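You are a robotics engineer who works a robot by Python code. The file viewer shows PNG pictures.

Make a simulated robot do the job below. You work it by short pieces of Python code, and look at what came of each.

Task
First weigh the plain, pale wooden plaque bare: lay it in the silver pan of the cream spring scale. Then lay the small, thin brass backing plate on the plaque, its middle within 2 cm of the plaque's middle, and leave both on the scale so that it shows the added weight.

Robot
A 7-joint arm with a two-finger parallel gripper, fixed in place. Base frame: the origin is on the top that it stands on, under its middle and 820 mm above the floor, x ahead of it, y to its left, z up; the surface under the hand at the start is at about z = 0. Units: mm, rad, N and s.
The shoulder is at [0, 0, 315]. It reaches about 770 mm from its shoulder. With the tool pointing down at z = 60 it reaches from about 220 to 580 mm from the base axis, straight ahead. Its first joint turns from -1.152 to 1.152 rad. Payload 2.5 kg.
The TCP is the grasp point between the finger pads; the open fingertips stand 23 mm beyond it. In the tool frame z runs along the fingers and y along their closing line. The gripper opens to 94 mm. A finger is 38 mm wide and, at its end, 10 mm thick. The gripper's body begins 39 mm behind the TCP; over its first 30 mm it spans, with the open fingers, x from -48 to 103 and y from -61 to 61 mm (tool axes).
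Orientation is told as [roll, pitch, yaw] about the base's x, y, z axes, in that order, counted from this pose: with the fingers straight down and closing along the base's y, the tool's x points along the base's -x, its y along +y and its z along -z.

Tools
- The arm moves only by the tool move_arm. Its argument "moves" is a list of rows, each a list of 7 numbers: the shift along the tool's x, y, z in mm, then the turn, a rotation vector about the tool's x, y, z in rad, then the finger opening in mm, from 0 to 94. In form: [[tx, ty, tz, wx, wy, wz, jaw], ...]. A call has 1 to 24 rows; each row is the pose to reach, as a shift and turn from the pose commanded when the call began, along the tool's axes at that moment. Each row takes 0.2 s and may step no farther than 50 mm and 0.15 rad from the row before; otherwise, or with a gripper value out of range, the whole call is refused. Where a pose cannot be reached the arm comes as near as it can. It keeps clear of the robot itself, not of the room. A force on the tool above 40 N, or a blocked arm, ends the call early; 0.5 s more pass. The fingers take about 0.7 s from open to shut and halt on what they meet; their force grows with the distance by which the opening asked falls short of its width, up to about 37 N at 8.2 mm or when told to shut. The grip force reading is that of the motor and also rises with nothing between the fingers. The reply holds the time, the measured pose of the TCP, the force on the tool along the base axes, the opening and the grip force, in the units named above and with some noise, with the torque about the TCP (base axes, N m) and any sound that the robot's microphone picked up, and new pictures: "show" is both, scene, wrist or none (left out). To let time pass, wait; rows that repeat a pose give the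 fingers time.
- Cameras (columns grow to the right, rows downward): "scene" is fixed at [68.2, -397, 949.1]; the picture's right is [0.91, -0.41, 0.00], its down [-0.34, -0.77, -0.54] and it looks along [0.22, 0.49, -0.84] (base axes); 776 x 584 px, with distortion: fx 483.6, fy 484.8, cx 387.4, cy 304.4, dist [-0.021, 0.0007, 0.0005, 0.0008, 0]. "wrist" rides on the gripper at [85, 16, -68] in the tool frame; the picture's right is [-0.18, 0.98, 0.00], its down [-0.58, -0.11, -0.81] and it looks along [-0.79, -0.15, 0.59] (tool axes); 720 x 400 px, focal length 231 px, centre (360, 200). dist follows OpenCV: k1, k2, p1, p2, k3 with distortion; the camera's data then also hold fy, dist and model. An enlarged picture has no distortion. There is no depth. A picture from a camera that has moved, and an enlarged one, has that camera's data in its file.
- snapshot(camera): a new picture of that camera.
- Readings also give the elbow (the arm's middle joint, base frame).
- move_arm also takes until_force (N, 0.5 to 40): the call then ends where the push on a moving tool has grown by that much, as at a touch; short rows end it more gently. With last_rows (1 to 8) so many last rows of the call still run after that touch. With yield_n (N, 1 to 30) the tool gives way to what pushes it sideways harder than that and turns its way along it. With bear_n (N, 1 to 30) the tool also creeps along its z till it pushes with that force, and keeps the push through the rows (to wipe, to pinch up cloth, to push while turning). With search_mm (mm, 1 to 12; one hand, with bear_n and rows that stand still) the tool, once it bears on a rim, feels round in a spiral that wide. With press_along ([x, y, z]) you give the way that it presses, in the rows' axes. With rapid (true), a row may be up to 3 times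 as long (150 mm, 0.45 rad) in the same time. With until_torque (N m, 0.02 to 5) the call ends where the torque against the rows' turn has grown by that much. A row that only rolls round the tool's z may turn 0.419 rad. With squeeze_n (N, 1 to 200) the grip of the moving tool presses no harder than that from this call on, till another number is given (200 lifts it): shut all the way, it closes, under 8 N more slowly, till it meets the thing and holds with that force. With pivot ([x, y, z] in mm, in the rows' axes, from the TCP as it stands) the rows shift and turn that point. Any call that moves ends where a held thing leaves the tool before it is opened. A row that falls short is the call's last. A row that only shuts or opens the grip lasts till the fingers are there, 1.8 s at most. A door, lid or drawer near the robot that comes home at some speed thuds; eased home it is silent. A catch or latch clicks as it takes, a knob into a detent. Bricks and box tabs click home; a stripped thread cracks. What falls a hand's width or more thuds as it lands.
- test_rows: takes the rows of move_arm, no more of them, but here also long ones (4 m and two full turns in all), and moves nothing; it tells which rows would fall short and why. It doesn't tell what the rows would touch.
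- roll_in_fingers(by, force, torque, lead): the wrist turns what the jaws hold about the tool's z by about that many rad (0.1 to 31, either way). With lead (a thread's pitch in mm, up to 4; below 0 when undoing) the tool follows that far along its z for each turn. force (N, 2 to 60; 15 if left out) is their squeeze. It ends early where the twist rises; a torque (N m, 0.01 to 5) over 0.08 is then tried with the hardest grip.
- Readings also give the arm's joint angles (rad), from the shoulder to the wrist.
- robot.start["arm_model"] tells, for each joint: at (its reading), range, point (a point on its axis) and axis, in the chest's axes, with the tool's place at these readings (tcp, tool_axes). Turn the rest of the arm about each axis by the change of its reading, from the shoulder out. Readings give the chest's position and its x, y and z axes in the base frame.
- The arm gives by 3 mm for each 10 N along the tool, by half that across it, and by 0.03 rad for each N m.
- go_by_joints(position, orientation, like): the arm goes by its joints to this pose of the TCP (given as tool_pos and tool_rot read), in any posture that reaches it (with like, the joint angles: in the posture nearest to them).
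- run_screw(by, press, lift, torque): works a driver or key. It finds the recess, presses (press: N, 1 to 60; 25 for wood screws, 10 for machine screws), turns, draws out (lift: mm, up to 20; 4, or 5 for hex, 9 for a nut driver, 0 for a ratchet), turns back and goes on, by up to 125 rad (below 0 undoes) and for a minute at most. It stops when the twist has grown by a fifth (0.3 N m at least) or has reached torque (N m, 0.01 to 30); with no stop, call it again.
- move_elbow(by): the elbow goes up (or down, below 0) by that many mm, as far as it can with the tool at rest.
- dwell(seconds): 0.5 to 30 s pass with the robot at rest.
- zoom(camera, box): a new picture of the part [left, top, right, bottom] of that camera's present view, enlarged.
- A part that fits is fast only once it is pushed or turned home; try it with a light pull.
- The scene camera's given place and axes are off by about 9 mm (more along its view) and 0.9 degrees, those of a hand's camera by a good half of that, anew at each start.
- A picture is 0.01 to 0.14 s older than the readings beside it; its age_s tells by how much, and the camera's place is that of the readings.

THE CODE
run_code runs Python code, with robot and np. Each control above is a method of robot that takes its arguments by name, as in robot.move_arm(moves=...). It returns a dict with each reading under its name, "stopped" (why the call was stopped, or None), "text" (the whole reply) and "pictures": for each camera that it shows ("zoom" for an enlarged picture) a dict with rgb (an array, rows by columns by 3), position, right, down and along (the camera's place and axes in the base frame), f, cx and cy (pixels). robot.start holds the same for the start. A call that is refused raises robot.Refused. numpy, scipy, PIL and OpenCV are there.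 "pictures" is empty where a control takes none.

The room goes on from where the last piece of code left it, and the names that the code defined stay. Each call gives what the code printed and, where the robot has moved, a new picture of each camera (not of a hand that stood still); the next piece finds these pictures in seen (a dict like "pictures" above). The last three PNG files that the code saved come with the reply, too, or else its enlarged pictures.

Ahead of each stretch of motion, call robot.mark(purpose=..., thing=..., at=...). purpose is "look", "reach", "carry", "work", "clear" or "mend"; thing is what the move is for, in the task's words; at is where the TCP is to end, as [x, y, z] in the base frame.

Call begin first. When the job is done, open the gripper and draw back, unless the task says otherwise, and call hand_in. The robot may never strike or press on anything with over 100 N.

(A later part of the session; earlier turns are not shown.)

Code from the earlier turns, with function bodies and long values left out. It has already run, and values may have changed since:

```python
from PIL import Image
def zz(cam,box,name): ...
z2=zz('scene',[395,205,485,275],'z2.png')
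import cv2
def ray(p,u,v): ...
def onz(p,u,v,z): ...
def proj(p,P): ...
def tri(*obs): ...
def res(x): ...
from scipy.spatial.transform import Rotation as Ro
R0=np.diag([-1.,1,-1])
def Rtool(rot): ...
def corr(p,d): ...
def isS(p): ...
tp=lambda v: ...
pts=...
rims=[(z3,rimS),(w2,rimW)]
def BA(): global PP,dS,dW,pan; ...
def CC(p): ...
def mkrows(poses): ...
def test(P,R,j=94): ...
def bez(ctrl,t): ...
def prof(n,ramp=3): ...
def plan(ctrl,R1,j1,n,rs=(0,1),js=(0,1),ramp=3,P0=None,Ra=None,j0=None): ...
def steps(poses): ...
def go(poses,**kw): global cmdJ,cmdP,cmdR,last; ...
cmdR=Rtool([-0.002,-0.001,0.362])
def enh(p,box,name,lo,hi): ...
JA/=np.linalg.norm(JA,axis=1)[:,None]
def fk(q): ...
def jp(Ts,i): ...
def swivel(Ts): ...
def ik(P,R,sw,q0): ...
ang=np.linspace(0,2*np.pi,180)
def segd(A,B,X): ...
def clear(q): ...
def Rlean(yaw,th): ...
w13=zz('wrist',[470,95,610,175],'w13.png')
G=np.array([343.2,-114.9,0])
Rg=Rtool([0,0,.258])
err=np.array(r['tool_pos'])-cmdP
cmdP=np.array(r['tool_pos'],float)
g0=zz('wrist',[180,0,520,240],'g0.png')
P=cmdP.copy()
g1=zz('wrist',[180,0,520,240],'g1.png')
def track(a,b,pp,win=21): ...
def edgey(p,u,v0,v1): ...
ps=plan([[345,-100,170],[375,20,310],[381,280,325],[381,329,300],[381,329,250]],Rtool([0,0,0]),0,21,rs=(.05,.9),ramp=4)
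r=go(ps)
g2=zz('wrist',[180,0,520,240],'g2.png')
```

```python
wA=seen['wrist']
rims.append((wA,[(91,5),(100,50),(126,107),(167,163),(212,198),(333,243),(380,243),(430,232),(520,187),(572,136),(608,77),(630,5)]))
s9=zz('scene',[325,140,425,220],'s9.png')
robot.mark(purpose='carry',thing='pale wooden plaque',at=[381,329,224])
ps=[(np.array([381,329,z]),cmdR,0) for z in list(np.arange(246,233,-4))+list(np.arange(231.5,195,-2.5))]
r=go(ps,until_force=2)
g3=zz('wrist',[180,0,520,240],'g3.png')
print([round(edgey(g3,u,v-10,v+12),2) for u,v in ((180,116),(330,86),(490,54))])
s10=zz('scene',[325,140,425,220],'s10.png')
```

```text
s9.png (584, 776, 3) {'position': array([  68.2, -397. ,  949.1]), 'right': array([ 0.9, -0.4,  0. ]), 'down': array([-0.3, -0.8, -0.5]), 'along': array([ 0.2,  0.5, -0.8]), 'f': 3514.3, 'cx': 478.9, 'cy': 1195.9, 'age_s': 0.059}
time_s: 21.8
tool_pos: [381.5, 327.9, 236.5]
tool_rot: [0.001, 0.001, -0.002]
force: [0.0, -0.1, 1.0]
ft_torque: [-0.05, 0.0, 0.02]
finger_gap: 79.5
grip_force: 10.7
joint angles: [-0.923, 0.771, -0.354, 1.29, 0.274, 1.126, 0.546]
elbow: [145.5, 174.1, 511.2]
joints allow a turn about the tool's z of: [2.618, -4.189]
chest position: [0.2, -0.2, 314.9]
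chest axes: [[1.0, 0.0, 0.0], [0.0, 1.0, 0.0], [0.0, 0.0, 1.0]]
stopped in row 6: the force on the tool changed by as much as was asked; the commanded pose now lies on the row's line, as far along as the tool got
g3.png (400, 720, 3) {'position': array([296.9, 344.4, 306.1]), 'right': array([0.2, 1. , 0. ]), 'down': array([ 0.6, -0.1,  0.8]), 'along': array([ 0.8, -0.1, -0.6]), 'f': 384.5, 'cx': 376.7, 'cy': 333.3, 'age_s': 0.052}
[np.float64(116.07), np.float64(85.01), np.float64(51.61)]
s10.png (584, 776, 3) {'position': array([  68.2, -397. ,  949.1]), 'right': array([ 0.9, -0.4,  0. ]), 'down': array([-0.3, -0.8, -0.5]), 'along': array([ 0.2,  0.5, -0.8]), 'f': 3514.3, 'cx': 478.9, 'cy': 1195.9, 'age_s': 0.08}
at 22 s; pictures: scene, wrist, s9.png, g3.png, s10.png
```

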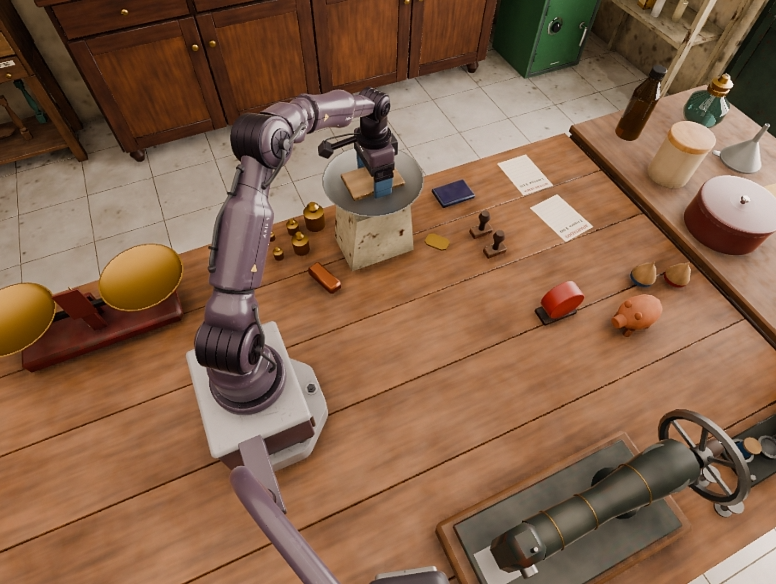

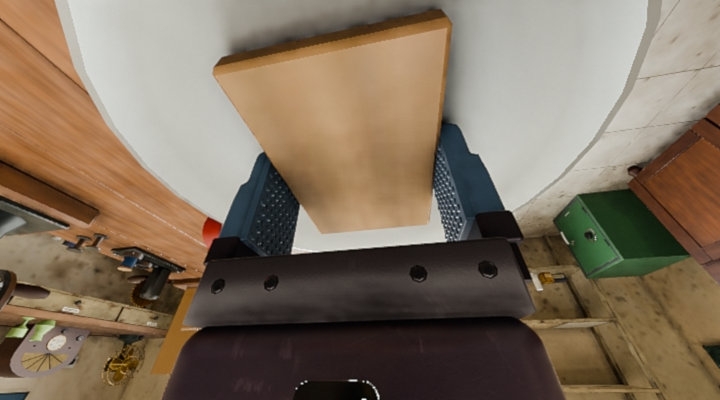

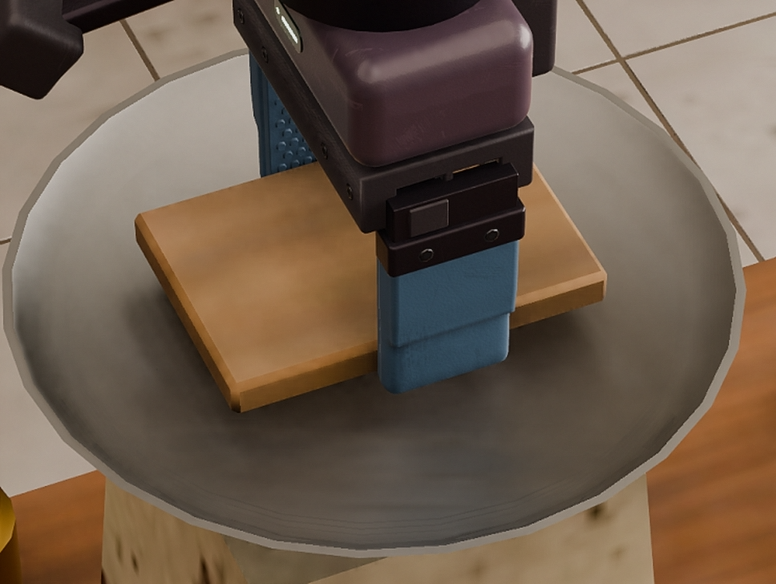

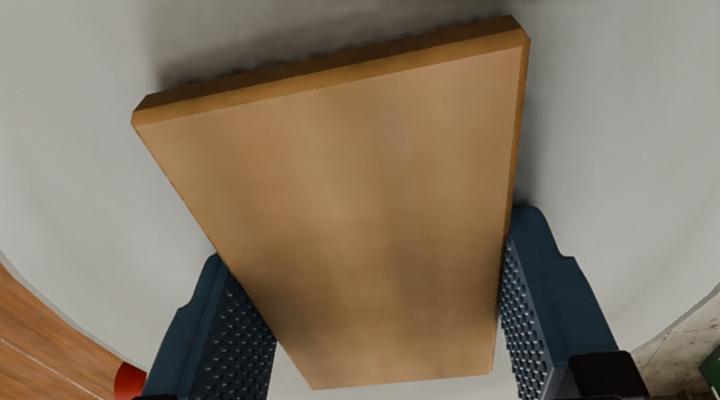

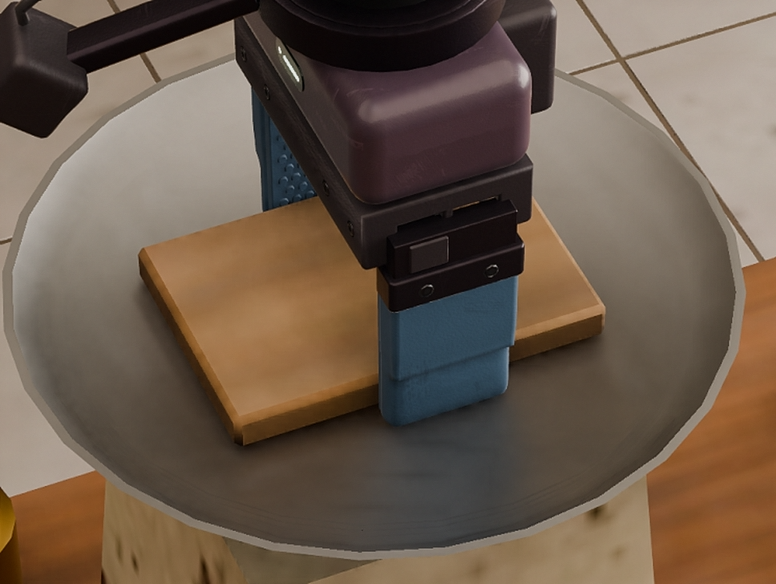

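```python
Tpl=np.array(last['tool_pos'],float)
P=cmdP.copy()
robot.mark(purpose='clear',thing='pale wooden plaque',at=list(P+[0,0,55]))
ps=[(P+[0,0,dz],cmdR,92) for dz in (0,0.5,6,22,44,55)]
r=go(ps)
w16=zz('wrist',[130,0,590,255],'w16.png')
s11=zz('scene',[325,140,425,220],'s11.png')
s12=zz('scene',[270,60,420,170],'s12.png')
q_now=np.array(r['joint angles']);print(swivel(fk(q_now)[2]))
```

```text
time_s: 23.8
tool_pos: [380.9, 329.3, 291.9]
tool_rot: [0.001, 0.001, -0.002]
force: [0.4, 0.7, -0.4]
ft_torque: [-0.03, -0.02, -0.01]
finger_gap: 92.2
grip_force: 0.0
joint angles: [-0.923, 0.707, -0.365, 1.208, 0.246, 1.267, 0.569]
elbow: [138.3, 164.0, 527.4]
joints allow a turn about the tool's z of: [2.443, -4.014]
chest position: [0.2, -0.2, 314.9]
chest axes: [[1.0, 0.0, 0.0], [0.0, 1.0, 0.0], [0.0, 0.0, 1.0]]
w16.png (400, 720, 3) {'position': array([297.2, 345. , 360.4]), 'right': array([0.2, 1. , 0. ]), 'down': array([ 0.6, -0.1,  0.8]), 'along': array([ 0.8, -0.1, -0.6]), 'f': 361.1, 'cx': 360.0, 'cy': 313.0, 'age_s': 0.033}
s11.png (584, 776, 3) {'position': array([  68.2, -397. ,  949.1]), 'right': array([ 0.9, -0.4,  0. ]), 'down': array([-0.3, -0.8, -0.5]), 'along': array([ 0.2,  0.5, -0.8]), 'f': 3514.3, 'cx': 478.9, 'cy': 1195.9, 'age_s': 0.094}
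s12.png (584, 776, 3) {'position': array([  68.2, -397. ,  949.1]), 'right': array([ 0.9, -0.4,  0. ]), 'down': array([-0.3, -0.8, -0.5]), 'along': array([ 0.2,  0.5, -0.8]), 'f': 2482.8, 'cx': 608.0, 'cy': 1267.5, 'age_s': 0.094}
-0.24427441933586097
at 24 s; pictures: scene, wrist, w16.png, s11.png, s12.png
```

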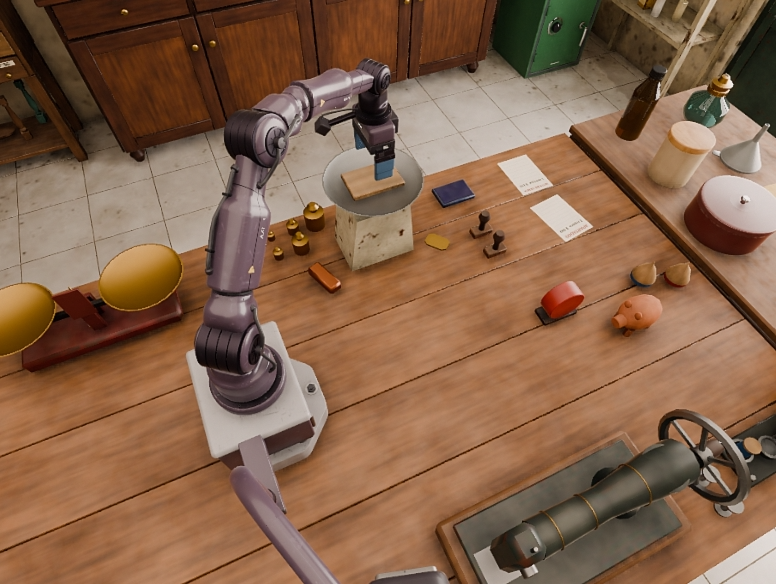

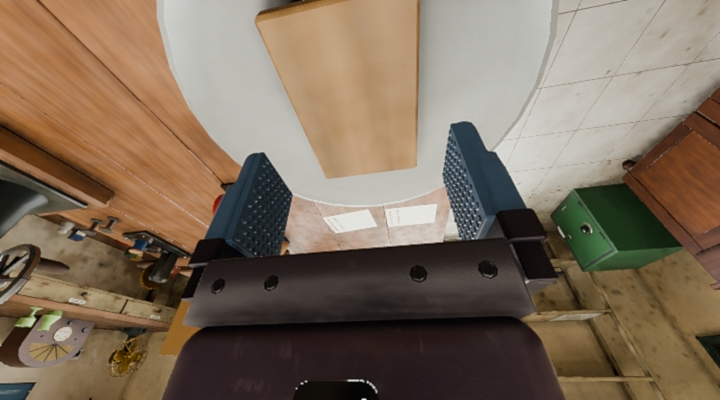

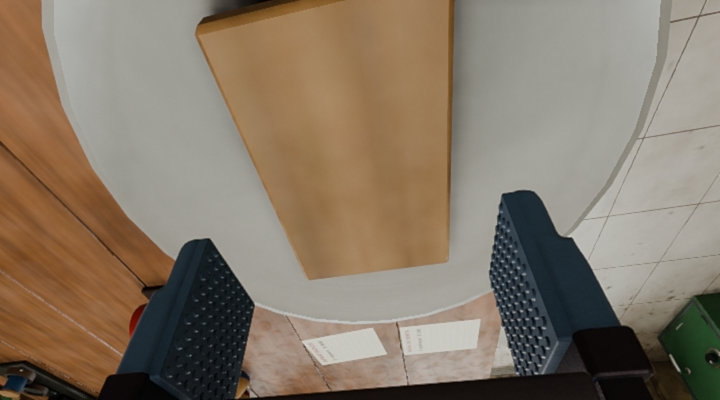

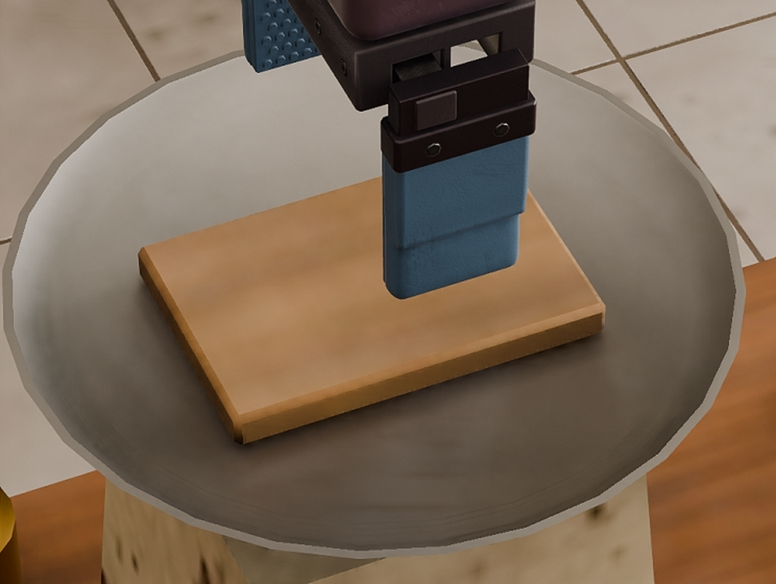

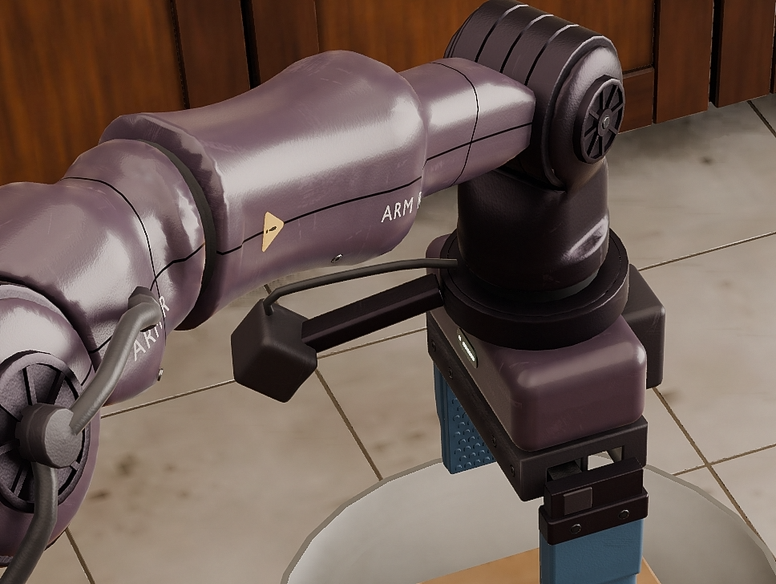

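```python
rims.append((w16,[(42,30),(59,94),(89,163),(130,218),(172,258),(262,308),(330,322),(385,322),(440,312),(485,294),(572,234),(611,190),(641,137),(668,55)]))
pts['r1']=(None,[(s11,241,415),(w16,199,35)]);pts['r2']=(None,[(s11,599,301),(w16,309,279)])
T4=np.array(last['tool_pos']);RT4=Rtool(last['tool_rot'])
s=BA()
print([proj(CC(s11),PP['r1']+[0,-2,-dz]) for dz in (2,8,10,12)])
c=np.array([onz(CC(s11),u,v,PP['r1'][2]) for u,v in [(241,415),(599,301),(144,248)]]);print(c,(c[1]+c[2])/2)
print(proj(CC(s11),T4+RT4@[19,-56,23]),proj(CC(s11),T4+RT4@[-19,-56,23]))
im=s12['rgb'].copy();P,R,Ts=fk(q_now);W=jp(Ts,5);F=jp(Ts,4);u=(F-W)/np.linalg.norm(F-W);c12=CC(s12)
v=np.cross(u,W-c12['position']);v/=np.linalg.norm(v)
for d in range(0,221,20):
    for o in (-40,-30,-20,0,20,30,40):
        cv2.circle(im,tuple(int(round(a)) for a in proj(c12,W+u*d+v*o)),2,(0,255,0) if d%100 else (255,0,0),-1)
a6=Ts[5][0]@JA[5]
for o in (-40,-30,-20,20,30,40):cv2.circle(im,tuple(int(round(a)) for a in proj(c12,W+a6*o)),2,(0,255,255),-1)
Image.fromarray(im).save('ov.png')
Image.fromarray(s9['rgb']).crop((200,300,540,430)).resize((1360,520),Image.BICUBIC).save('t.png')
```

```text
cost 66.4 n 121 max 2.4
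scene [  7.2  -1.9 -19. ] [-0.09, 0.83, -0.34] wrist [-0.  -2.6 -2.9] [-0.0, 0.36, -0.17]
pan [381.4 330.  221.4 111.6] [0.9 0.6 0.7 0.3]
a1 [822.7 273.8   0.3] [1.9 1.6 0.7]
a2 [921.7 288.5   0.3] [2.2 1.7 0.7]
a3 [941.1 149.3   0.3] [2.1 1.6 0.7]
a4 [841.8 135.4   0.3] [1.9 1.4 0.7]
n1 [832.1 321.7   0.3] [2.  1.7 0.7]
n2 [931.7 322.1   0.3] [2.2 1.8 0.7]
st1 [651.8 250.7  74.1] [2.3 1.9 2.8]
st2 [651.3 180.8  74.2] [2.1 1.7 2.7]
p1 [ 341.9 -180.1    9. ] [1.1 0.8 1.3]
p2 [ 368.7 -251.3    9.5] [1.2 0.7 1.4]
p3 [ 259.3 -292.6   12. ] [0.9 0.7 1.7]
p4 [ 232.6 -222.    11.7] [0.8 0.7 1.7]
bc [534.3 269.7   1. ] [1.5 1.9 1.7]
sc [465.3 270.   -0.2] [1.1 1.3 0.6]
q1 [387.8 -64.   11.8] [1.6 1.  3.6]
q2 [ 406.9 -137.3   10.3] [1.4 0.9 2.7]
b0 [525.8 302.1  -0.1] [3.5 5.1 5.9]
b1 [562.3 253.9   1. ] [3.8 4.5 5.8]
b2 [543.4 238.7   0.3] [3.8 4.6 6.1]
b3 [531.8 242.8  -0.8] [3.8 4.8 6.3]
b4 [505.8 273.    0.6] [3.6 5.2 6.4]
b5 [505.5 285.4   0.8] [3.5 5.2 6.2]
r1 [323.  290.3 225.2] [0.7 0.7 1.1]
r2 [437.7 291.1 225.3] [1.1 0.7 1.1]
[array([245.5, 423.9]), array([246.3, 438.7]), array([246.6, 443.6]), array([246.9, 448.5])]
[[322.4 290.3 225.2]
 [438.1 291.4 225.2]
 [321.9 366.1 225.2]] [380.  328.8 225.2]
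[387.3 302.2] [510.7 264.9]
at 24 s; pictures: ov.png, t.png
```

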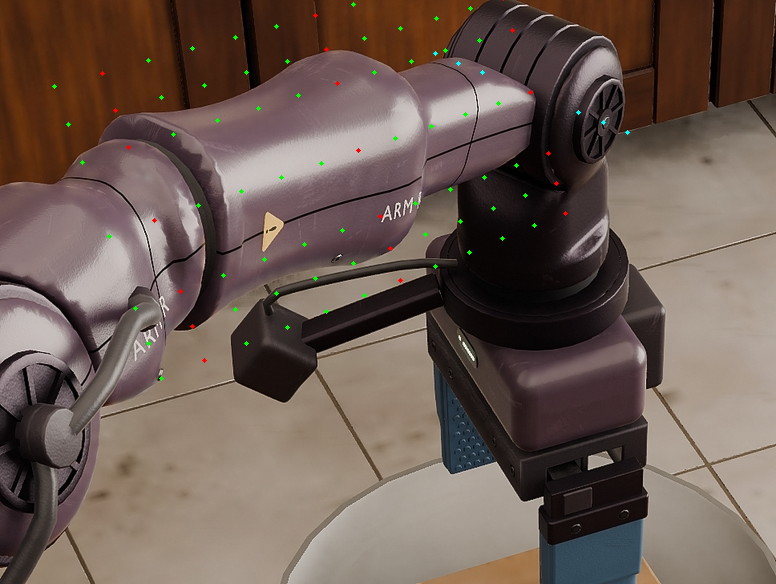

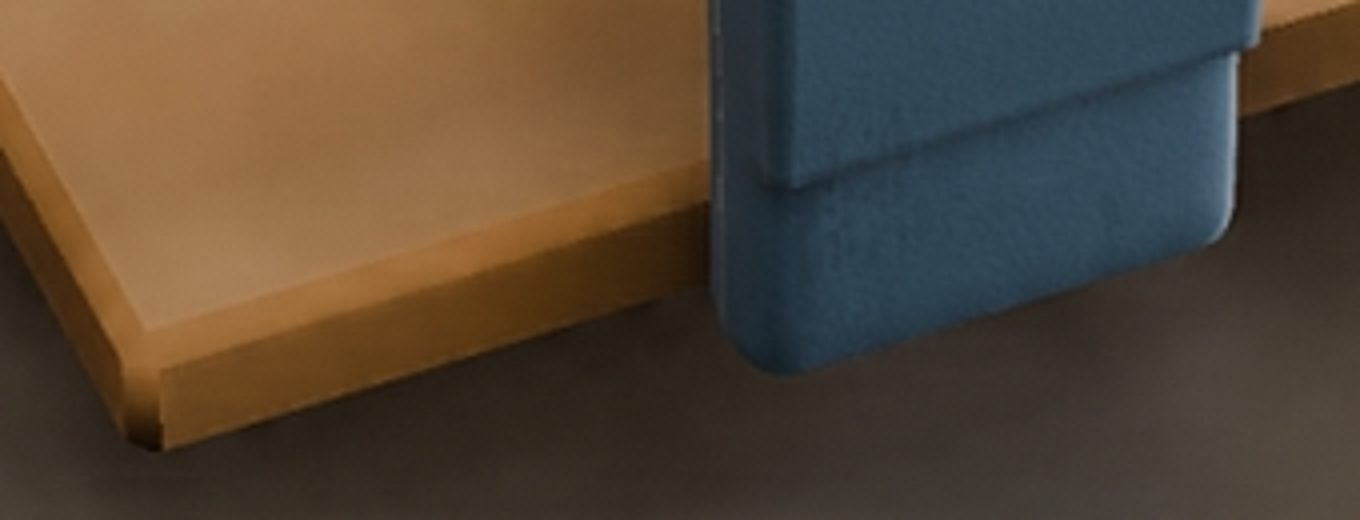

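```python
PLQ=np.array([380.3,328.8,225.3])
panpts=np.vstack([np.c_[pan[0]+r*np.cos(ang),pan[1]+r*np.sin(ang),0*ang+z] for r,z in((112,223),(112,218),(104,210),(90,207),(90,222),(70,226),(45,226),(20,226))])
g=np.linspace(0,1,25)
body=np.array([[ (297+(322-297)*h)*(1-a)+(466-25*h)*a, 270+15*h, 153*h] for a in g for h in g]+[[466-25*h,(270+15*h)*(1-a)+(388-15*h)*a,153*h] for a in g for h in g])
stamps=np.array([[x+dx,y+dy,z] for x,y in ((651.8,250.7),(651.3,180.8)) for z,w in ((10,32),(20,32),(50,14),(75,14)) for dx in(-w,w) for dy in (-18,0,18)])
OB=np.vstack([panpts,body,stamps])
def boxd(P,R,lo,hi):
    X=(OB-P)@R;return np.linalg.norm(np.maximum(0,np.maximum(np.array(lo)-X,X-np.array(hi))),axis=1).min()
def cyld(C,a,h,r):
    X=OB-C;t=X@a;rad=np.linalg.norm(X-np.outer(t,a),axis=1);return np.hypot(np.maximum(0,abs(t)-h),np.maximum(0,rad-r)).min()
def clear(q):
    P,R,Ts=fk(q);W=jp(Ts,5);F=jp(Ts,4);u=(F-W)/np.linalg.norm(F-W);a6=Ts[5][0]@JA[5]
    fa=min(np.linalg.norm(OB-(W+u*d),axis=1).min()-np.interp(d,[0,80,300],[22,38,40]) for d in range(0,280,10))
    return np.array([fa,cyld(W,a6,31,26),cyld(W+R[:,2]*35,R[:,2],35,29),boxd(P,R,[-48,-70,-100],[35,70,-22]),boxd(P,R,[72,-2,-100],[108,35,-55]),boxd(P,R,[-19,-60,-25],[19,60,23])])
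oc=np.array([onz(CC(z2),u,v,4) for u,v in [(293,241),(333,237),(450,281),(469,312),(438,368),(397,372),(279,326),(260,297)]]);print(oc.mean(0),onz(CC(w13),322,242,4))
d=oc[1]-oc[2]+oc[6]-oc[5];yawp=np.arctan2(d[1],d[0])-np.pi/2;print(yawp)
Cp=np.array([533.3,268.3,0]);away=np.array([np.sin(yawp),-np.cos(yawp),0]);fwd=np.array([np.cos(yawp),np.sin(yawp),0])
for th in (14,17,20,24):
    R=Rlean(yawp,np.radians(th));P=Cp-4*fwd-R@[19,0,23]+8*away
    for sw in (30,50,70):
        q,e=ik(P,R,np.radians(sw),np.array([-.2,1.4,.6,.8,-.7,.6,0]));print(th,sw,round(e,1),clear(q),P)
Rp=Rlean(yawp,np.radians(20));Pg=Cp-4*fwd-Rp@[19,0,23]+8*away
Ph=Pg+away*70+[0,0,215]-fwd*10
qh,e=ik(Ph,Rp,np.radians(65),np.array([-.1,1.2,1,.9,-1,.9,0]));print(Ph,qh.round(2).tolist(),e)
for t in np.linspace(0,1,11):
    q=q_now*(1-t)+qh*t;print(fk(q)[0],clear(q))
```

```text
[532.7 267.6   4. ] [531.1 266.3   4. ]
0.688132819530046
14 30 0.0 [ 2.3 13.3 31.7  8.6 34.2 18.4] [545.2 267.8  26.9]
14 50 0.0 [ 8.7 13.9 31.7  8.6 34.2 18.4] [545.2 267.8  26.9]
14 70 0.0 [12.9 14.1 31.7  8.6 34.2 18.4] [545.2 267.8  26.9]
17 30 0.0 [ 5.8 12.  30.7  4.1 35.7 18.7] [544.1 266.8  27.6]
17 50 0.0 [12.5 12.2 30.7  4.1 35.7 18.7] [544.1 266.8  27.6]
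17 70 0.0 [17.  12.1 30.7  4.1 35.7 18.7] [544.1 266.8  27.6]
20 30 0.0 [ 8.7 11.3 30.3  0.4 37.3 19.3] [543.  265.9  28.1]
20 50 0.0 [15.6 11.1 30.3  0.4 37.3 19.3] [543.  265.9  28.1]
20 70 0.0 [20.2 11.  30.3  0.4 37.3 19.3] [543.  265.9  28.1]
24 30 0.0 [12.4 12.  30.9  0.  39.  20.3] [541.5 264.7  28.7]
24 50 0.0 [19.3 12.9 30.9  0.  39.  20.3] [541.5 264.7  28.7]
24 70 0.0 [24.3 13.4 30.9  0.  39.  20.3] [541.5 264.7  28.7]
[579.7 205.5 243.1] [0.11, 1.25, 1.23, 0.87, -1.11, 1.19, 0.01] 1.1368683772161603e-13
[382.2 328.7 291.7] [215.4 210.7 166.6  87.5 120.6  42.6]
[391.7 324.7 265.6] [188.5 183.4 139.3  57.7  93.8  13.9]
[402.3 320.8 243.6] [166.  160.5 115.8  33.2  72.4   0. ]
[414.4 316.9 226.1] [148.6 142.7  97.9  15.   55.    0. ]
[428.8 312.6 213.5] [135.9 130.6  85.8   3.3  42.8   0. ]
[445.9 307.1 206. ] [128.9 123.5  79.4   0.   34.4   0. ]
[466.4 299.1 204. ] [127.5 122.2  77.9   0.   28.9   0. ]
[490.6 287.  207.2] [132.5 125.1  81.2   0.   27.8   0. ]
[518.2 268.7 215.4] [141.  134.5  88.5   5.6  28.7   0. ]
[548.4 242.2 227.7] [156.7 148.2 107.2  17.6  47.   14.3]
[579.7 205.5 243.1] [181.1 174.1 140.1  52.5  87.5  60.9]
at 24 s; pictures: none, as the robot has not moved
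```

```python
im=s12['rgb'].copy()
def drawbox(im,c,P,R,lo,hi,col):
    import itertools
    V=[np.array(v) for v in itertools.product(*zip(lo,hi))]
    for a in V:
        for b in V:
            if (a!=b).sum()==1:cv2.line(im,tuple(int(x) for x in proj(c,P+R@a)),tuple(int(x) for x in proj(c,P+R@b)),col,1)
drawbox(im,c12,T4,RT4,[-24,-58,-88],[24,58,-39],(0,255,0));Image.fromarray(im).save('ov.png')
def clear(q):
    P,R,Ts=fk(q);W=jp(Ts,5);F=jp(Ts,4);u=(F-W)/np.linalg.norm(F-W);a6=Ts[5][0]@JA[5]
    fa=min(np.linalg.norm(OB-(W+u*d),axis=1).min()-np.interp(d,[0,80,300],[22,38,40]) for d in range(0,280,10))
    bd=min(boxd(P,R,[-24,-61,-88],[24,61,-39]),boxd(P,R,[-50,-30,-88],[0,30,-45]),cyld(P-R[:,2]*95,R[:,2],10,37))
    return np.array([fa,cyld(W,a6,31,26),cyld(W+R[:,2]*35,R[:,2],35,29),bd,boxd(P,R,[72,-2,-100],[108,35,-55]),boxd(P,R,[-20,-64,-42],[20,64,23])])
Pa=np.array([500,150,275.])
qa,e=ik(Pa,Rp,-.24,np.array([-.5,.9,-.3,1,.3,.9,0]));print(qa.round(2).tolist(),e,clear(qa))
Pb=Pg+away*55+[0,0,75]-fwd*5
qb,e=ik(Pb,Rp,np.radians(55),np.array([-.1,1.2,1,.9,-1,.9,0]));print(Pb,qb.round(2).tolist(),e)
for t in np.linspace(0,1,11):
    q=qa*(1-t)+qb*t;print(fk(q)[0],clear(q))
for a,z in ((30,40),(16,22),(8,12),(3,6),(0,0)):
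    q,e=ik(Pg+away*a+[0,0,z],Rp,np.radians(55),qb);print(a,z,clear(q))
```

```text
[-0.52, 0.62, -0.41, 1.46, 0.53, 0.84, -0.77] 1.7053025658242404e-13 [220.9 211.8 167.6  95.9 125.9  48.2]
[574.1 220.3 103.1] [0.04, 1.4, 0.98, 0.92, -1.07, 0.88, 0.05] 2.2737367544323206e-13
[500. 150. 275.] [220.9 211.8 167.6  95.9 125.9  48.2]
[498.6 165.3 239.9] [184.9 173.8 131.6  61.5 100.3  24.7]
[497.5 179.2 208.2] [151.7 139.2  98.5  29.2  79.3  12.4]
[497.3 192.4 180.3] [122.2 108.8  69.3   4.3  64.9   1.7]
[498.8 204.8 156.7] [97.2 83.2 45.2  0.  56.1 11.1]
[502.7 216.3 137.5] [77.7 62.9 28.3  0.  48.7 20.2]
[509.7 226.  123. ] [64.2 48.2 22.6  0.  43.6 16.5]
[520.2 232.8 113. ] [57.6 39.9 25.7  8.6 44.9 18.2]
[534.6 235.2 106.9] [58.2 39.8 34.2 20.4 51.7 26.6]
[552.7 231.6 104. ] [66.5 49.2 48.6 34.9 62.2 25.6]
[574.1 220.3 103.1] [81.  67.1 69.  53.  76.6 13.3]
30 40 [46.8 41.  43.1 46.1 67.6 18.4]
16 22 [31.2 26.3 30.3 31.  52.6 19.2]
8 12 [23.6 17.7 27.6 22.4 44.7 13. ]
3 6 [19.2 12.5 28.2 17.5 40.1 13.8]
0 0 [16.9 11.  30.3 14.3 37.3 15.9]
at 24 s; pictures: ov.png
```

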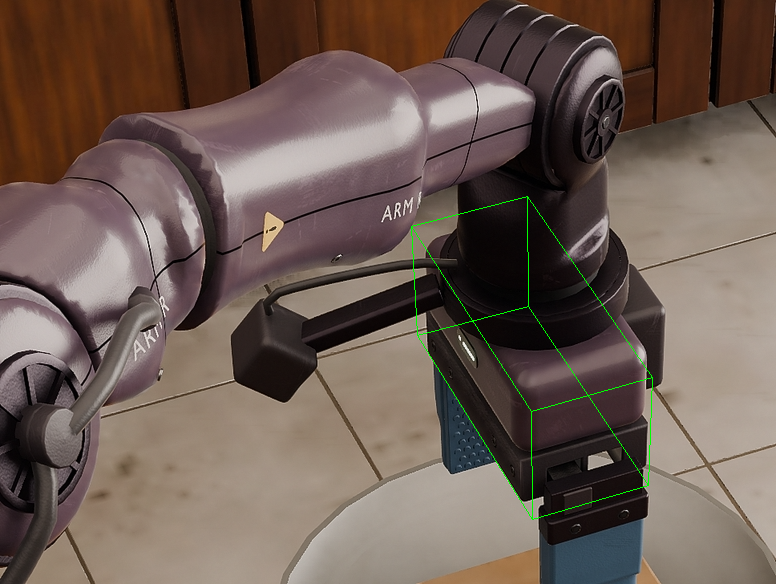

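```python
def pathclear(qa,qb):
    return np.array([clear(qa*(1-t)+qb*t) for t in np.linspace(0,1,15)]).min(0)
for Ph in ([500,120,270],[500,120,310],[480,100,330],[460,100,290]):
  for sw in (40,55):
    qh,e=ik(np.array(Ph,float),Rp,np.radians(sw),np.array([.3,1.,1,1.2,-1,.9,0]));print(Ph,sw,round(e,1),pathclear(q_now,qh))
for Pa in ([470,130,285],[500,110,275],[480,90,275],[520,130,280]):
  qa,e=ik(np.array(Pa,float),Rp,-.24,np.array([-.5,.9,-.3,1,.3,.9,0]))
  for Pb in ([540,190,110],[540,165,125]):
    qb,e=ik(np.array(Pb,float),Rp,np.radians(50),np.array([-.1,1.2,1,.9,-1,.9,0]));print(Pa,Pb,pathclear(qa,qb))
```

```text
[500, 120, 270] 40 0.0 [149.7 143.9 100.1  36.3  55.1   0. ]
[500, 120, 270] 55 0.0 [119.8 115.3  68.8   3.8  33.4   0. ]
[500, 120, 310] 40 0.0 [169.7 164.7 120.9  57.9  77.4   0. ]
[500, 120, 310] 55 0.0 [141.9 136.7  91.4  27.3  55.9   0. ]
[480, 100, 330] 40 0.0 [175.8 171.1 126.6  63.8  85.7   2. ]
[480, 100, 330] 55 0.0 [146.5 142.1  95.3  32.   63.9   0. ]
[460, 100, 290] 40 0.0 [154.6 149.6 104.6  41.7  64.7   0. ]
[460, 100, 290] 55 0.0 [122.2 116.9  69.8   5.5  40.8   0. ]
[470, 130, 285] [540, 190, 110] [65.  46.8 40.6 10.  76.6 20.9]
[470, 130, 285] [540, 165, 125] [83.6 65.3 55.5 19.8 91.9 27.6]
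[500, 110, 275] [540, 190, 110] [75.7 58.2 55.9 29.5 83.7 41.7]
[500, 110, 275] [540, 165, 125] [ 96.   78.3  72.3  39.2 100.   51.7]
[480, 90, 275] [540, 190, 110] [73.2 55.5 53.  28.  83.5 41.7]
[480, 90, 275] [540, 165, 125] [93.4 75.6 69.6 37.  99.8 54.7]
[520, 130, 280] [540, 190, 110] [79.3 62.2 60.2 34.  84.2 41.7]
[520, 130, 280] [540, 165, 125] [ 99.8  82.3  76.9  44.  100.6  53. ]
at 24 s; pictures: none, as the robot has not moved
```

```python
robot.mark(purpose='reach',thing='brass backing plate',at=[float(v) for v in Pg])
ps=plan([[440,245,305],[525,120,280]],Rp,92,10)
print(steps(ps))
r=go(ps)
qa=np.array(r['joint angles'])
Pb=np.array([540,185,110.])
qb,e=ik(Pb,Rp,np.radians(52),np.array([-.1,1.2,1,.9,-1,.9,0]));pc=pathclear(qa,qb);print(pc)
if pc.min()>25 and not r['stopped']:
    last=robot.go_by_joints(position=Pb.tolist(),orientation=Ro.from_matrix(Rp@R0).as_euler('xyz').tolist(),like=qb.tolist());print(last['text'])
    cmdP=Pb.copy();cmdR=Rp.copy()
    print(qb.round(2).tolist(),swivel(fk(last['joint angles'])[2]))
```

```text
(np.float64(34.1591763445045), 0.10372178746899673)
time_s: 26.2
tool_pos: [526.4, 119.8, 279.5]
tool_rot: [-0.001, -0.347, 0.69]
force: [-0.1, 0.9, -0.2]
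ft_torque: [0.02, -0.04, -0.02]
finger_gap: 92.2
grip_force: 0.1
joint angles: [-0.262, 0.653, -0.141, 1.342, 0.337, 0.873, -0.709]
elbow: [199.8, 48.2, 536.0]
joints allow a turn about the tool's z of: [4.014, -2.967]
chest position: [0.2, -0.2, 314.9]
chest axes: [[1.0, 0.0, 0.0], [0.0, 1.0, 0.0], [0.0, 0.0, 1.0]]
[89.4 72.2 68.8 38.9 88.4 42.6]
time_s: 28.6
tool_pos: [541.7, 185.2, 110.0]
tool_rot: [0.003, -0.345, 0.688]
force: [0.0, -1.0, 0.0]
ft_torque: [0.02, 0.01, 0.03]
finger_gap: 92.2
grip_force: 0.1
joint angles: [0.192, 1.253, 0.913, 1.244, -1.054, 0.761, 0.148]
elbow: [289.3, -33.3, 391.3]
chest position: [0.2, -0.2, 314.9]
chest axes: [[1.0, 0.0, 0.0], [0.0, 1.0, 0.0], [0.0, 0.0, 1.0]]
[0.21, 1.28, 0.96, 1.25, -1.12, 0.78, 0.18] 0.8545176581830575
at 29 s; pictures: scene, wrist
```

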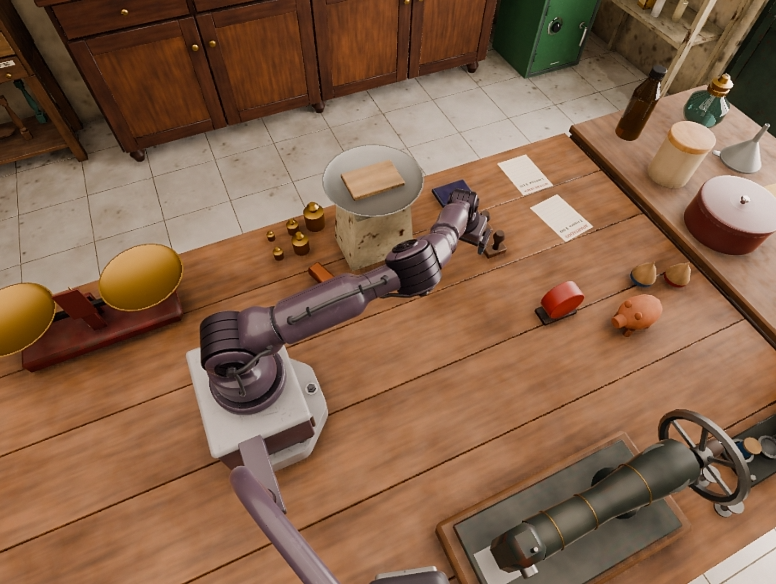

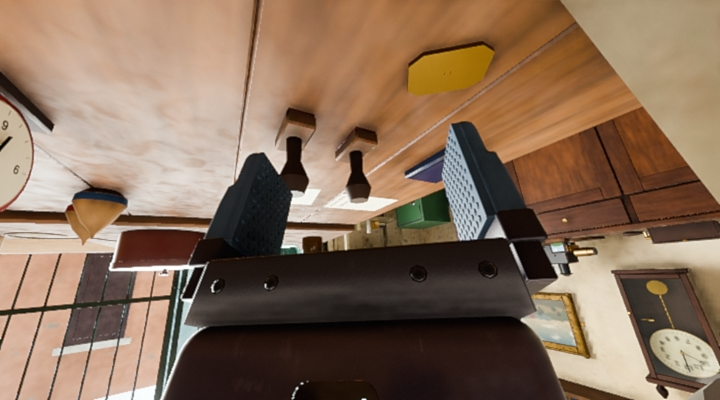

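```python
w17=zz('wrist',[385,30,515,105],'w17.png')
w18=zz('wrist',[240,95,440,215],'w18.png')
s13=zz('scene',[325,140,425,220],'s13.png')
```

```text
w17.png (400, 720, 3) {'position': array([449.4, 130.4, 146.6]), 'right': array([-0.5,  0.9,  0.1]), 'down': array([0.3, 0.1, 1. ]), 'along': array([ 0.8,  0.5, -0.3]), 'f': 1230.3, 'cx': -120.0, 'cy': 906.7, 'age_s': 0.05}
w18.png (400, 720, 3) {'position': array([449.4, 130.4, 146.6]), 'right': array([-0.5,  0.9,  0.1]), 'down': array([0.3, 0.1, 1. ]), 'along': array([ 0.8,  0.5, -0.3]), 'f': 768.9, 'cx': 426.7, 'cy': 350.0, 'age_s': 0.05}
s13.png (584, 776, 3) {'position': array([  68.2, -397. ,  949.1]), 'right': array([ 0.9, -0.4,  0. ]), 'down': array([-0.3, -0.8, -0.5]), 'along': array([ 0.2,  0.5, -0.8]), 'f': 3514.3, 'cx': 478.9, 'cy': 1195.9, 'age_s': 0.045}
at 29 s; pictures: w17.png, w18.png, s13.png
```

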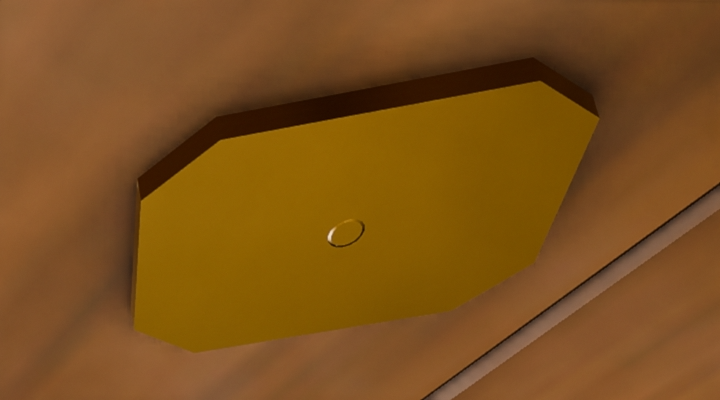

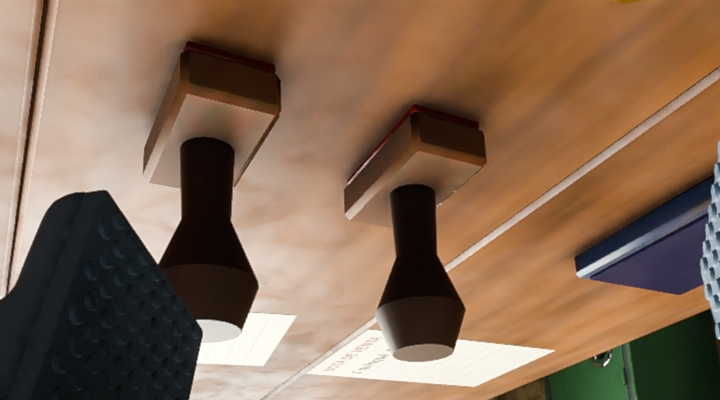

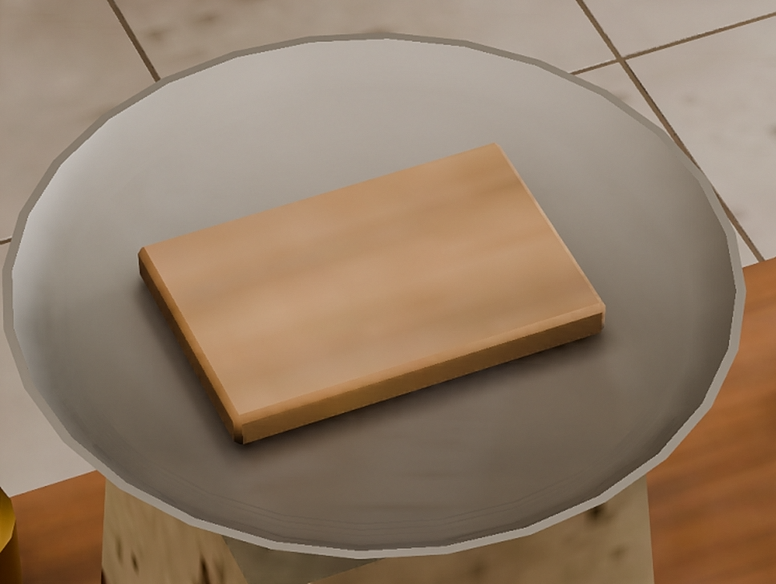

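```python
for k,b in zip(['b0','b1','b2','b3','b4','b5','bc'],[(536,263),(134,329),(141,202),(221,140),(540,81),(599,119),(346,233)]):
    pts[k]=(4,pts[k][1]+[(w17,*b)])
pts['st1']=(None,pts['st1'][1]+[(w18,423,352)])
import io,contextlib
with contextlib.redirect_stdout(io.StringIO()) as f: s=BA()
print('\n'.join(l for l in f.getvalue().split('\n') if l[:1] in 'csbr' or l[:3]=='pan'))
o=np.array([onz(CC(w17),u,v,4) for u,v in [(536,263),(455,309),(196,352),(134,329),(141,202),(221,140),(540,81),(599,119)]]);print(o,o.mean(0))
d=o[1]-o[2]+o[6]-o[5];print(np.arctan2(d[1],d[0])-np.pi/2,np.linalg.norm((o[0]+o[7]-o[3]-o[4])/2),np.linalg.norm((o[1]+o[2]-o[5]-o[6])/2))
print([proj(CC(w17),o[6]-[0,0,dz]) for dz in (3,4,5)])
print(onz(CC(w18),188,42,0),onz(CC(w18),414,104,0),onz(CC(w18),478,123,0))
```

```text
cost 72.4 n 144 max 2.4
scene [  8.   -2.8 -19.4] [-0.14, 0.79, -0.36] wrist [-0.4 -2.5 -2.9] [-0.01, 0.4, -0.15]
pan [381.3 329.8 221.6 111.5] [0.6 0.6 0.7 0.3]
st1 [651.8 250.9  73.7] [1.6 1.2 1.2]
st2 [651.1 180.7  74.1] [2.1 1.7 2.7]
bc [532.4 267.3   3.5] [0.8 1.  0.6]
sc [465.1 269.9  -0. ] [0.8 1.2 0.6]
b0 [522.7 298.5   4. ] [0.8 1.1 0.7]
b1 [560.4 251.5   4. ] [0.9 1.  0.7]
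b2 [541.2 236.    4. ] [0.9 0.9 0.7]
b3 [528.9 239.    4. ] [0.8 0.9 0.7]
b4 [503.7 270.1   4. ] [0.7 1.  0.7]
b5 [503.4 282.6   4. ] [0.7 1.1 0.7]
r1 [322.9 290.2 225.4] [0.6 0.6 1. ]
r2 [437.6 290.9 225.5] [0.9 0.7 1. ]

[[522.5 298.4   4. ]
 [534.3 295.4   4. ]
 [559.8 264.2   4. ]
 [560.4 251.4   4. ]
 [541.3 235.9   4. ]
 [528.9 238.9   4. ]
 [503.7 269.9   4. ]
 [503.4 282.5   4. ]] [531.8 267.1   4. ]
0.6834752324721944 60.239995132871634 39.87855920540042
[array([534.9,  63.3]), array([533.2,  57.4]), array([531.5,  51.5])]
[627.3 168.4   0. ] [626.3 238.5   0. ] [626.7 263.2   0. ]
at 29 s; pictures: none, as the robot has not moved
```

```python
yawp=0.685;Cp=np.array([532,267.1,0]);away=np.array([np.sin(yawp),-np.cos(yawp),0]);fwd=np.array([np.cos(yawp),np.sin(yawp),0])
Rp=Rlean(yawp,np.radians(20));Pg=Cp-4.5*fwd-Rp@[19,0,23]+8*away;print(Pg)
cmdP=np.array(last['tool_pos'],float)
ps=plan([Pg+away*40+[0,0,45],Pg+away*20+[0,0,24]],Rp,92,6,ramp=2)
print(robot.test_rows(moves=mkrows(ps+[(Pg,Rp,92)]))['text'])
robot.mark(purpose='reach',thing='brass backing plate',at=[float(v) for v in Pg])
r=go(ps)
q=np.array(r['joint angles']);print(cmdP,swivel(fk(q)[2]),clear(q))
w19=zz('wrist',[230,50,530,220],'w19.png')
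s14=zz('scene',[370,160,510,270],'s14.png')
```

```text
[541.3 264.4  28.1]
every row is in reach
time_s: 30.2
tool_pos: [552.4, 249.4, 52.4]
tool_rot: [0.001, -0.344, 0.69]
force: [0.0, 0.1, -0.2]
ft_torque: [0.01, -0.02, -0.01]
finger_gap: 92.2
grip_force: 0.1
joint angles: [-0.038, 1.449, 0.862, 0.939, -1.051, 0.763, 0.133]
elbow: [297.9, 31.6, 337.4]
joints allow a turn about the tool's z of: [3.665, -3.142]
chest position: [0.2, -0.2, 314.9]
chest axes: [[1.0, 0.0, 0.0], [0.0, 1.0, 0.0], [0.0, 0.0, 1.0]]
[554.  248.9  52.1] 0.8732609039792782 [34.3 29.7 32.9 32.  57.4 21.6]
w19.png (400, 720, 3) {'position': array([463.8, 195.4,  86.4]), 'right': array([-0.5,  0.9,  0.1]), 'down': array([0.3, 0.1, 1. ]), 'along': array([ 0.8,  0.5, -0.3]), 'f': 542.8, 'cx': 312.9, 'cy': 352.9, 'age_s': 0.051}
s14.png (584, 776, 3) {'position': array([  68.2, -397. ,  949.1]), 'right': array([ 0.9, -0.4,  0. ]), 'down': array([-0.3, -0.8, -0.5]), 'along': array([ 0.2,  0.5, -0.8]), 'f': 2561.6, 'cx': 108.6, 'cy': 765.4, 'age_s': 0.079}
at 30 s; pictures: scene, wrist, w19.png, s14.png
```

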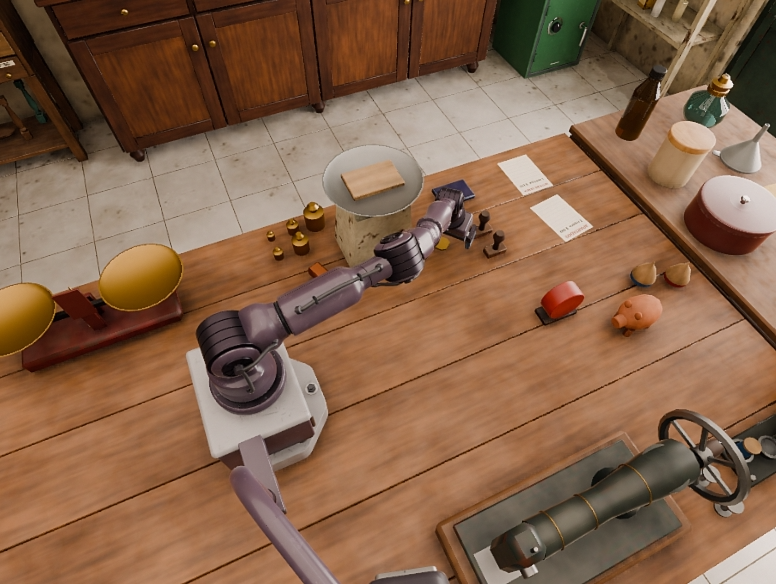

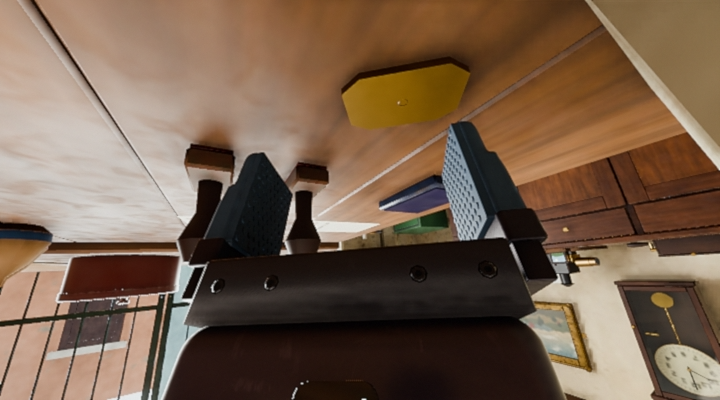

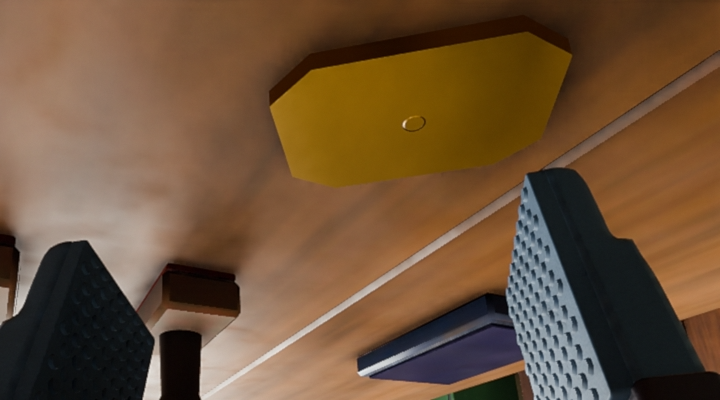

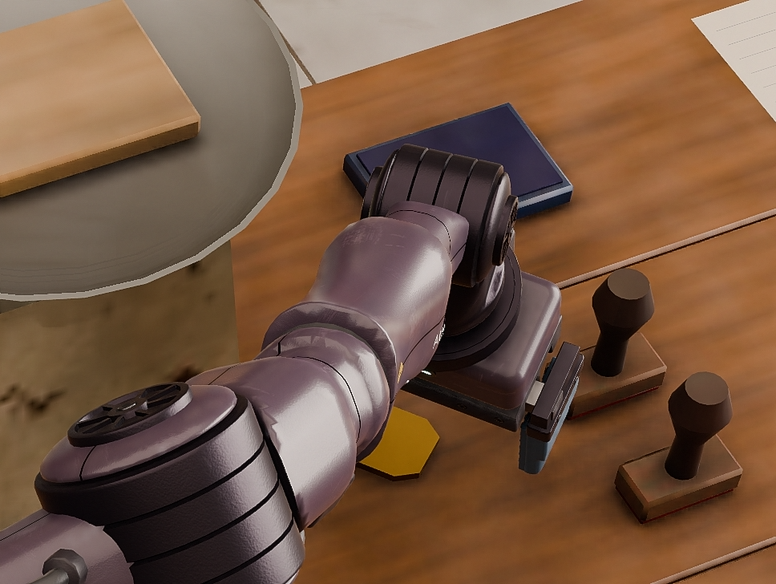

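```python
o=np.array([onz(CC(w19),u,v,4) for u,v in [(541,142),(491,164),(331,187),(291,175),(270,106),(311,69),(528,31),(572,55)]]);print(o.mean(0),onz(CC(w19),414,123,4))
d=o[1]-o[2]+o[6]-o[5];print(np.arctan2(d[1],d[0])-np.pi/2)
Cn=np.r_[(o.mean(0)[:2]*2+Cp[:2])/3,0]
assert np.linalg.norm(Cn-Cp)<3
Pg=Cn-4.5*fwd-Rp@[19,0,23]+6*away;print(Pg)
cmdP=np.array(last['tool_pos'],float);cmdR=Rtool([0.001,-0.346,0.689])
robot.mark(purpose='reach',thing='brass backing plate',at=[float(v) for v in Pg])
ps=[(Pg+away*a+[0,0,z],Rp,92) for a,z in ((18.5,20.7),(15,17.3),(11.3,14.1),(7.6,11),(4,8.2),(1.2,5.5),(0,3.2),(0,1.5),(0,.3),(0,-.7),(0,-1.7),(0,-2.7),(0,-3.7),(0,-4.7),(0,-5.7))]
r=go(ps,until_force=3)
q=np.array(r['joint angles']);print(swivel(fk(q)[2]),clear(q))
w20=zz('wrist',[215,60,515,230],'w20.png')
s15=zz('scene',[370,160,510,270],'s15.png')
```

```text
[533.2 266.7   4. ] [533.  266.7   4. ]
0.6739488959716744
[540.9 265.6  28.1]
time_s: 33.0
tool_pos: [539.7, 264.0, 28.0]
tool_rot: [-0.003, -0.351, 0.685]
force: [0.2, 0.3, -0.3]
ft_torque: [0.0, 0.0, 0.02]
finger_gap: 92.2
grip_force: 0.0
joint angles: [-0.084, 1.477, 0.817, 0.944, -1.073, 0.707, 0.202]
elbow: [295.4, 44.5, 323.6]
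joints allow a turn about the tool's z of: [3.665, -3.142]
chest position: [0.2, -0.2, 314.9]
chest axes: [[1.0, 0.0, 0.0], [0.0, 1.0, 0.0], [0.0, 0.0, 1.0]]
stopped in row 11: the force on the tool changed by as much as was asked; the commanded pose now lies on the row's line, as far along as the tool got
0.8406315751056596 [14.8  9.9 29.3 11.8 38.2 17.9]
w20.png (400, 720, 3) {'position': array([450.5, 211.7,  63.6]), 'right': array([-0.5,  0.9,  0.1]), 'down': array([0.3, 0.1, 1. ]), 'along': array([ 0.8,  0.5, -0.3]), 'f': 542.8, 'cx': 348.2, 'cy': 329.4, 'age_s': 0.041}
s15.png (584, 776, 3) {'position': array([  68.2, -397. ,  949.1]), 'right': array([ 0.9, -0.4,  0. ]), 'down': array([-0.3, -0.8, -0.5]), 'along': array([ 0.2,  0.5, -0.8]), 'f': 2561.6, 'cx': 108.6, 'cy': 765.4, 'age_s': 0.103}
at 33 s; pictures: scene, wrist, w20.png, s15.png
```

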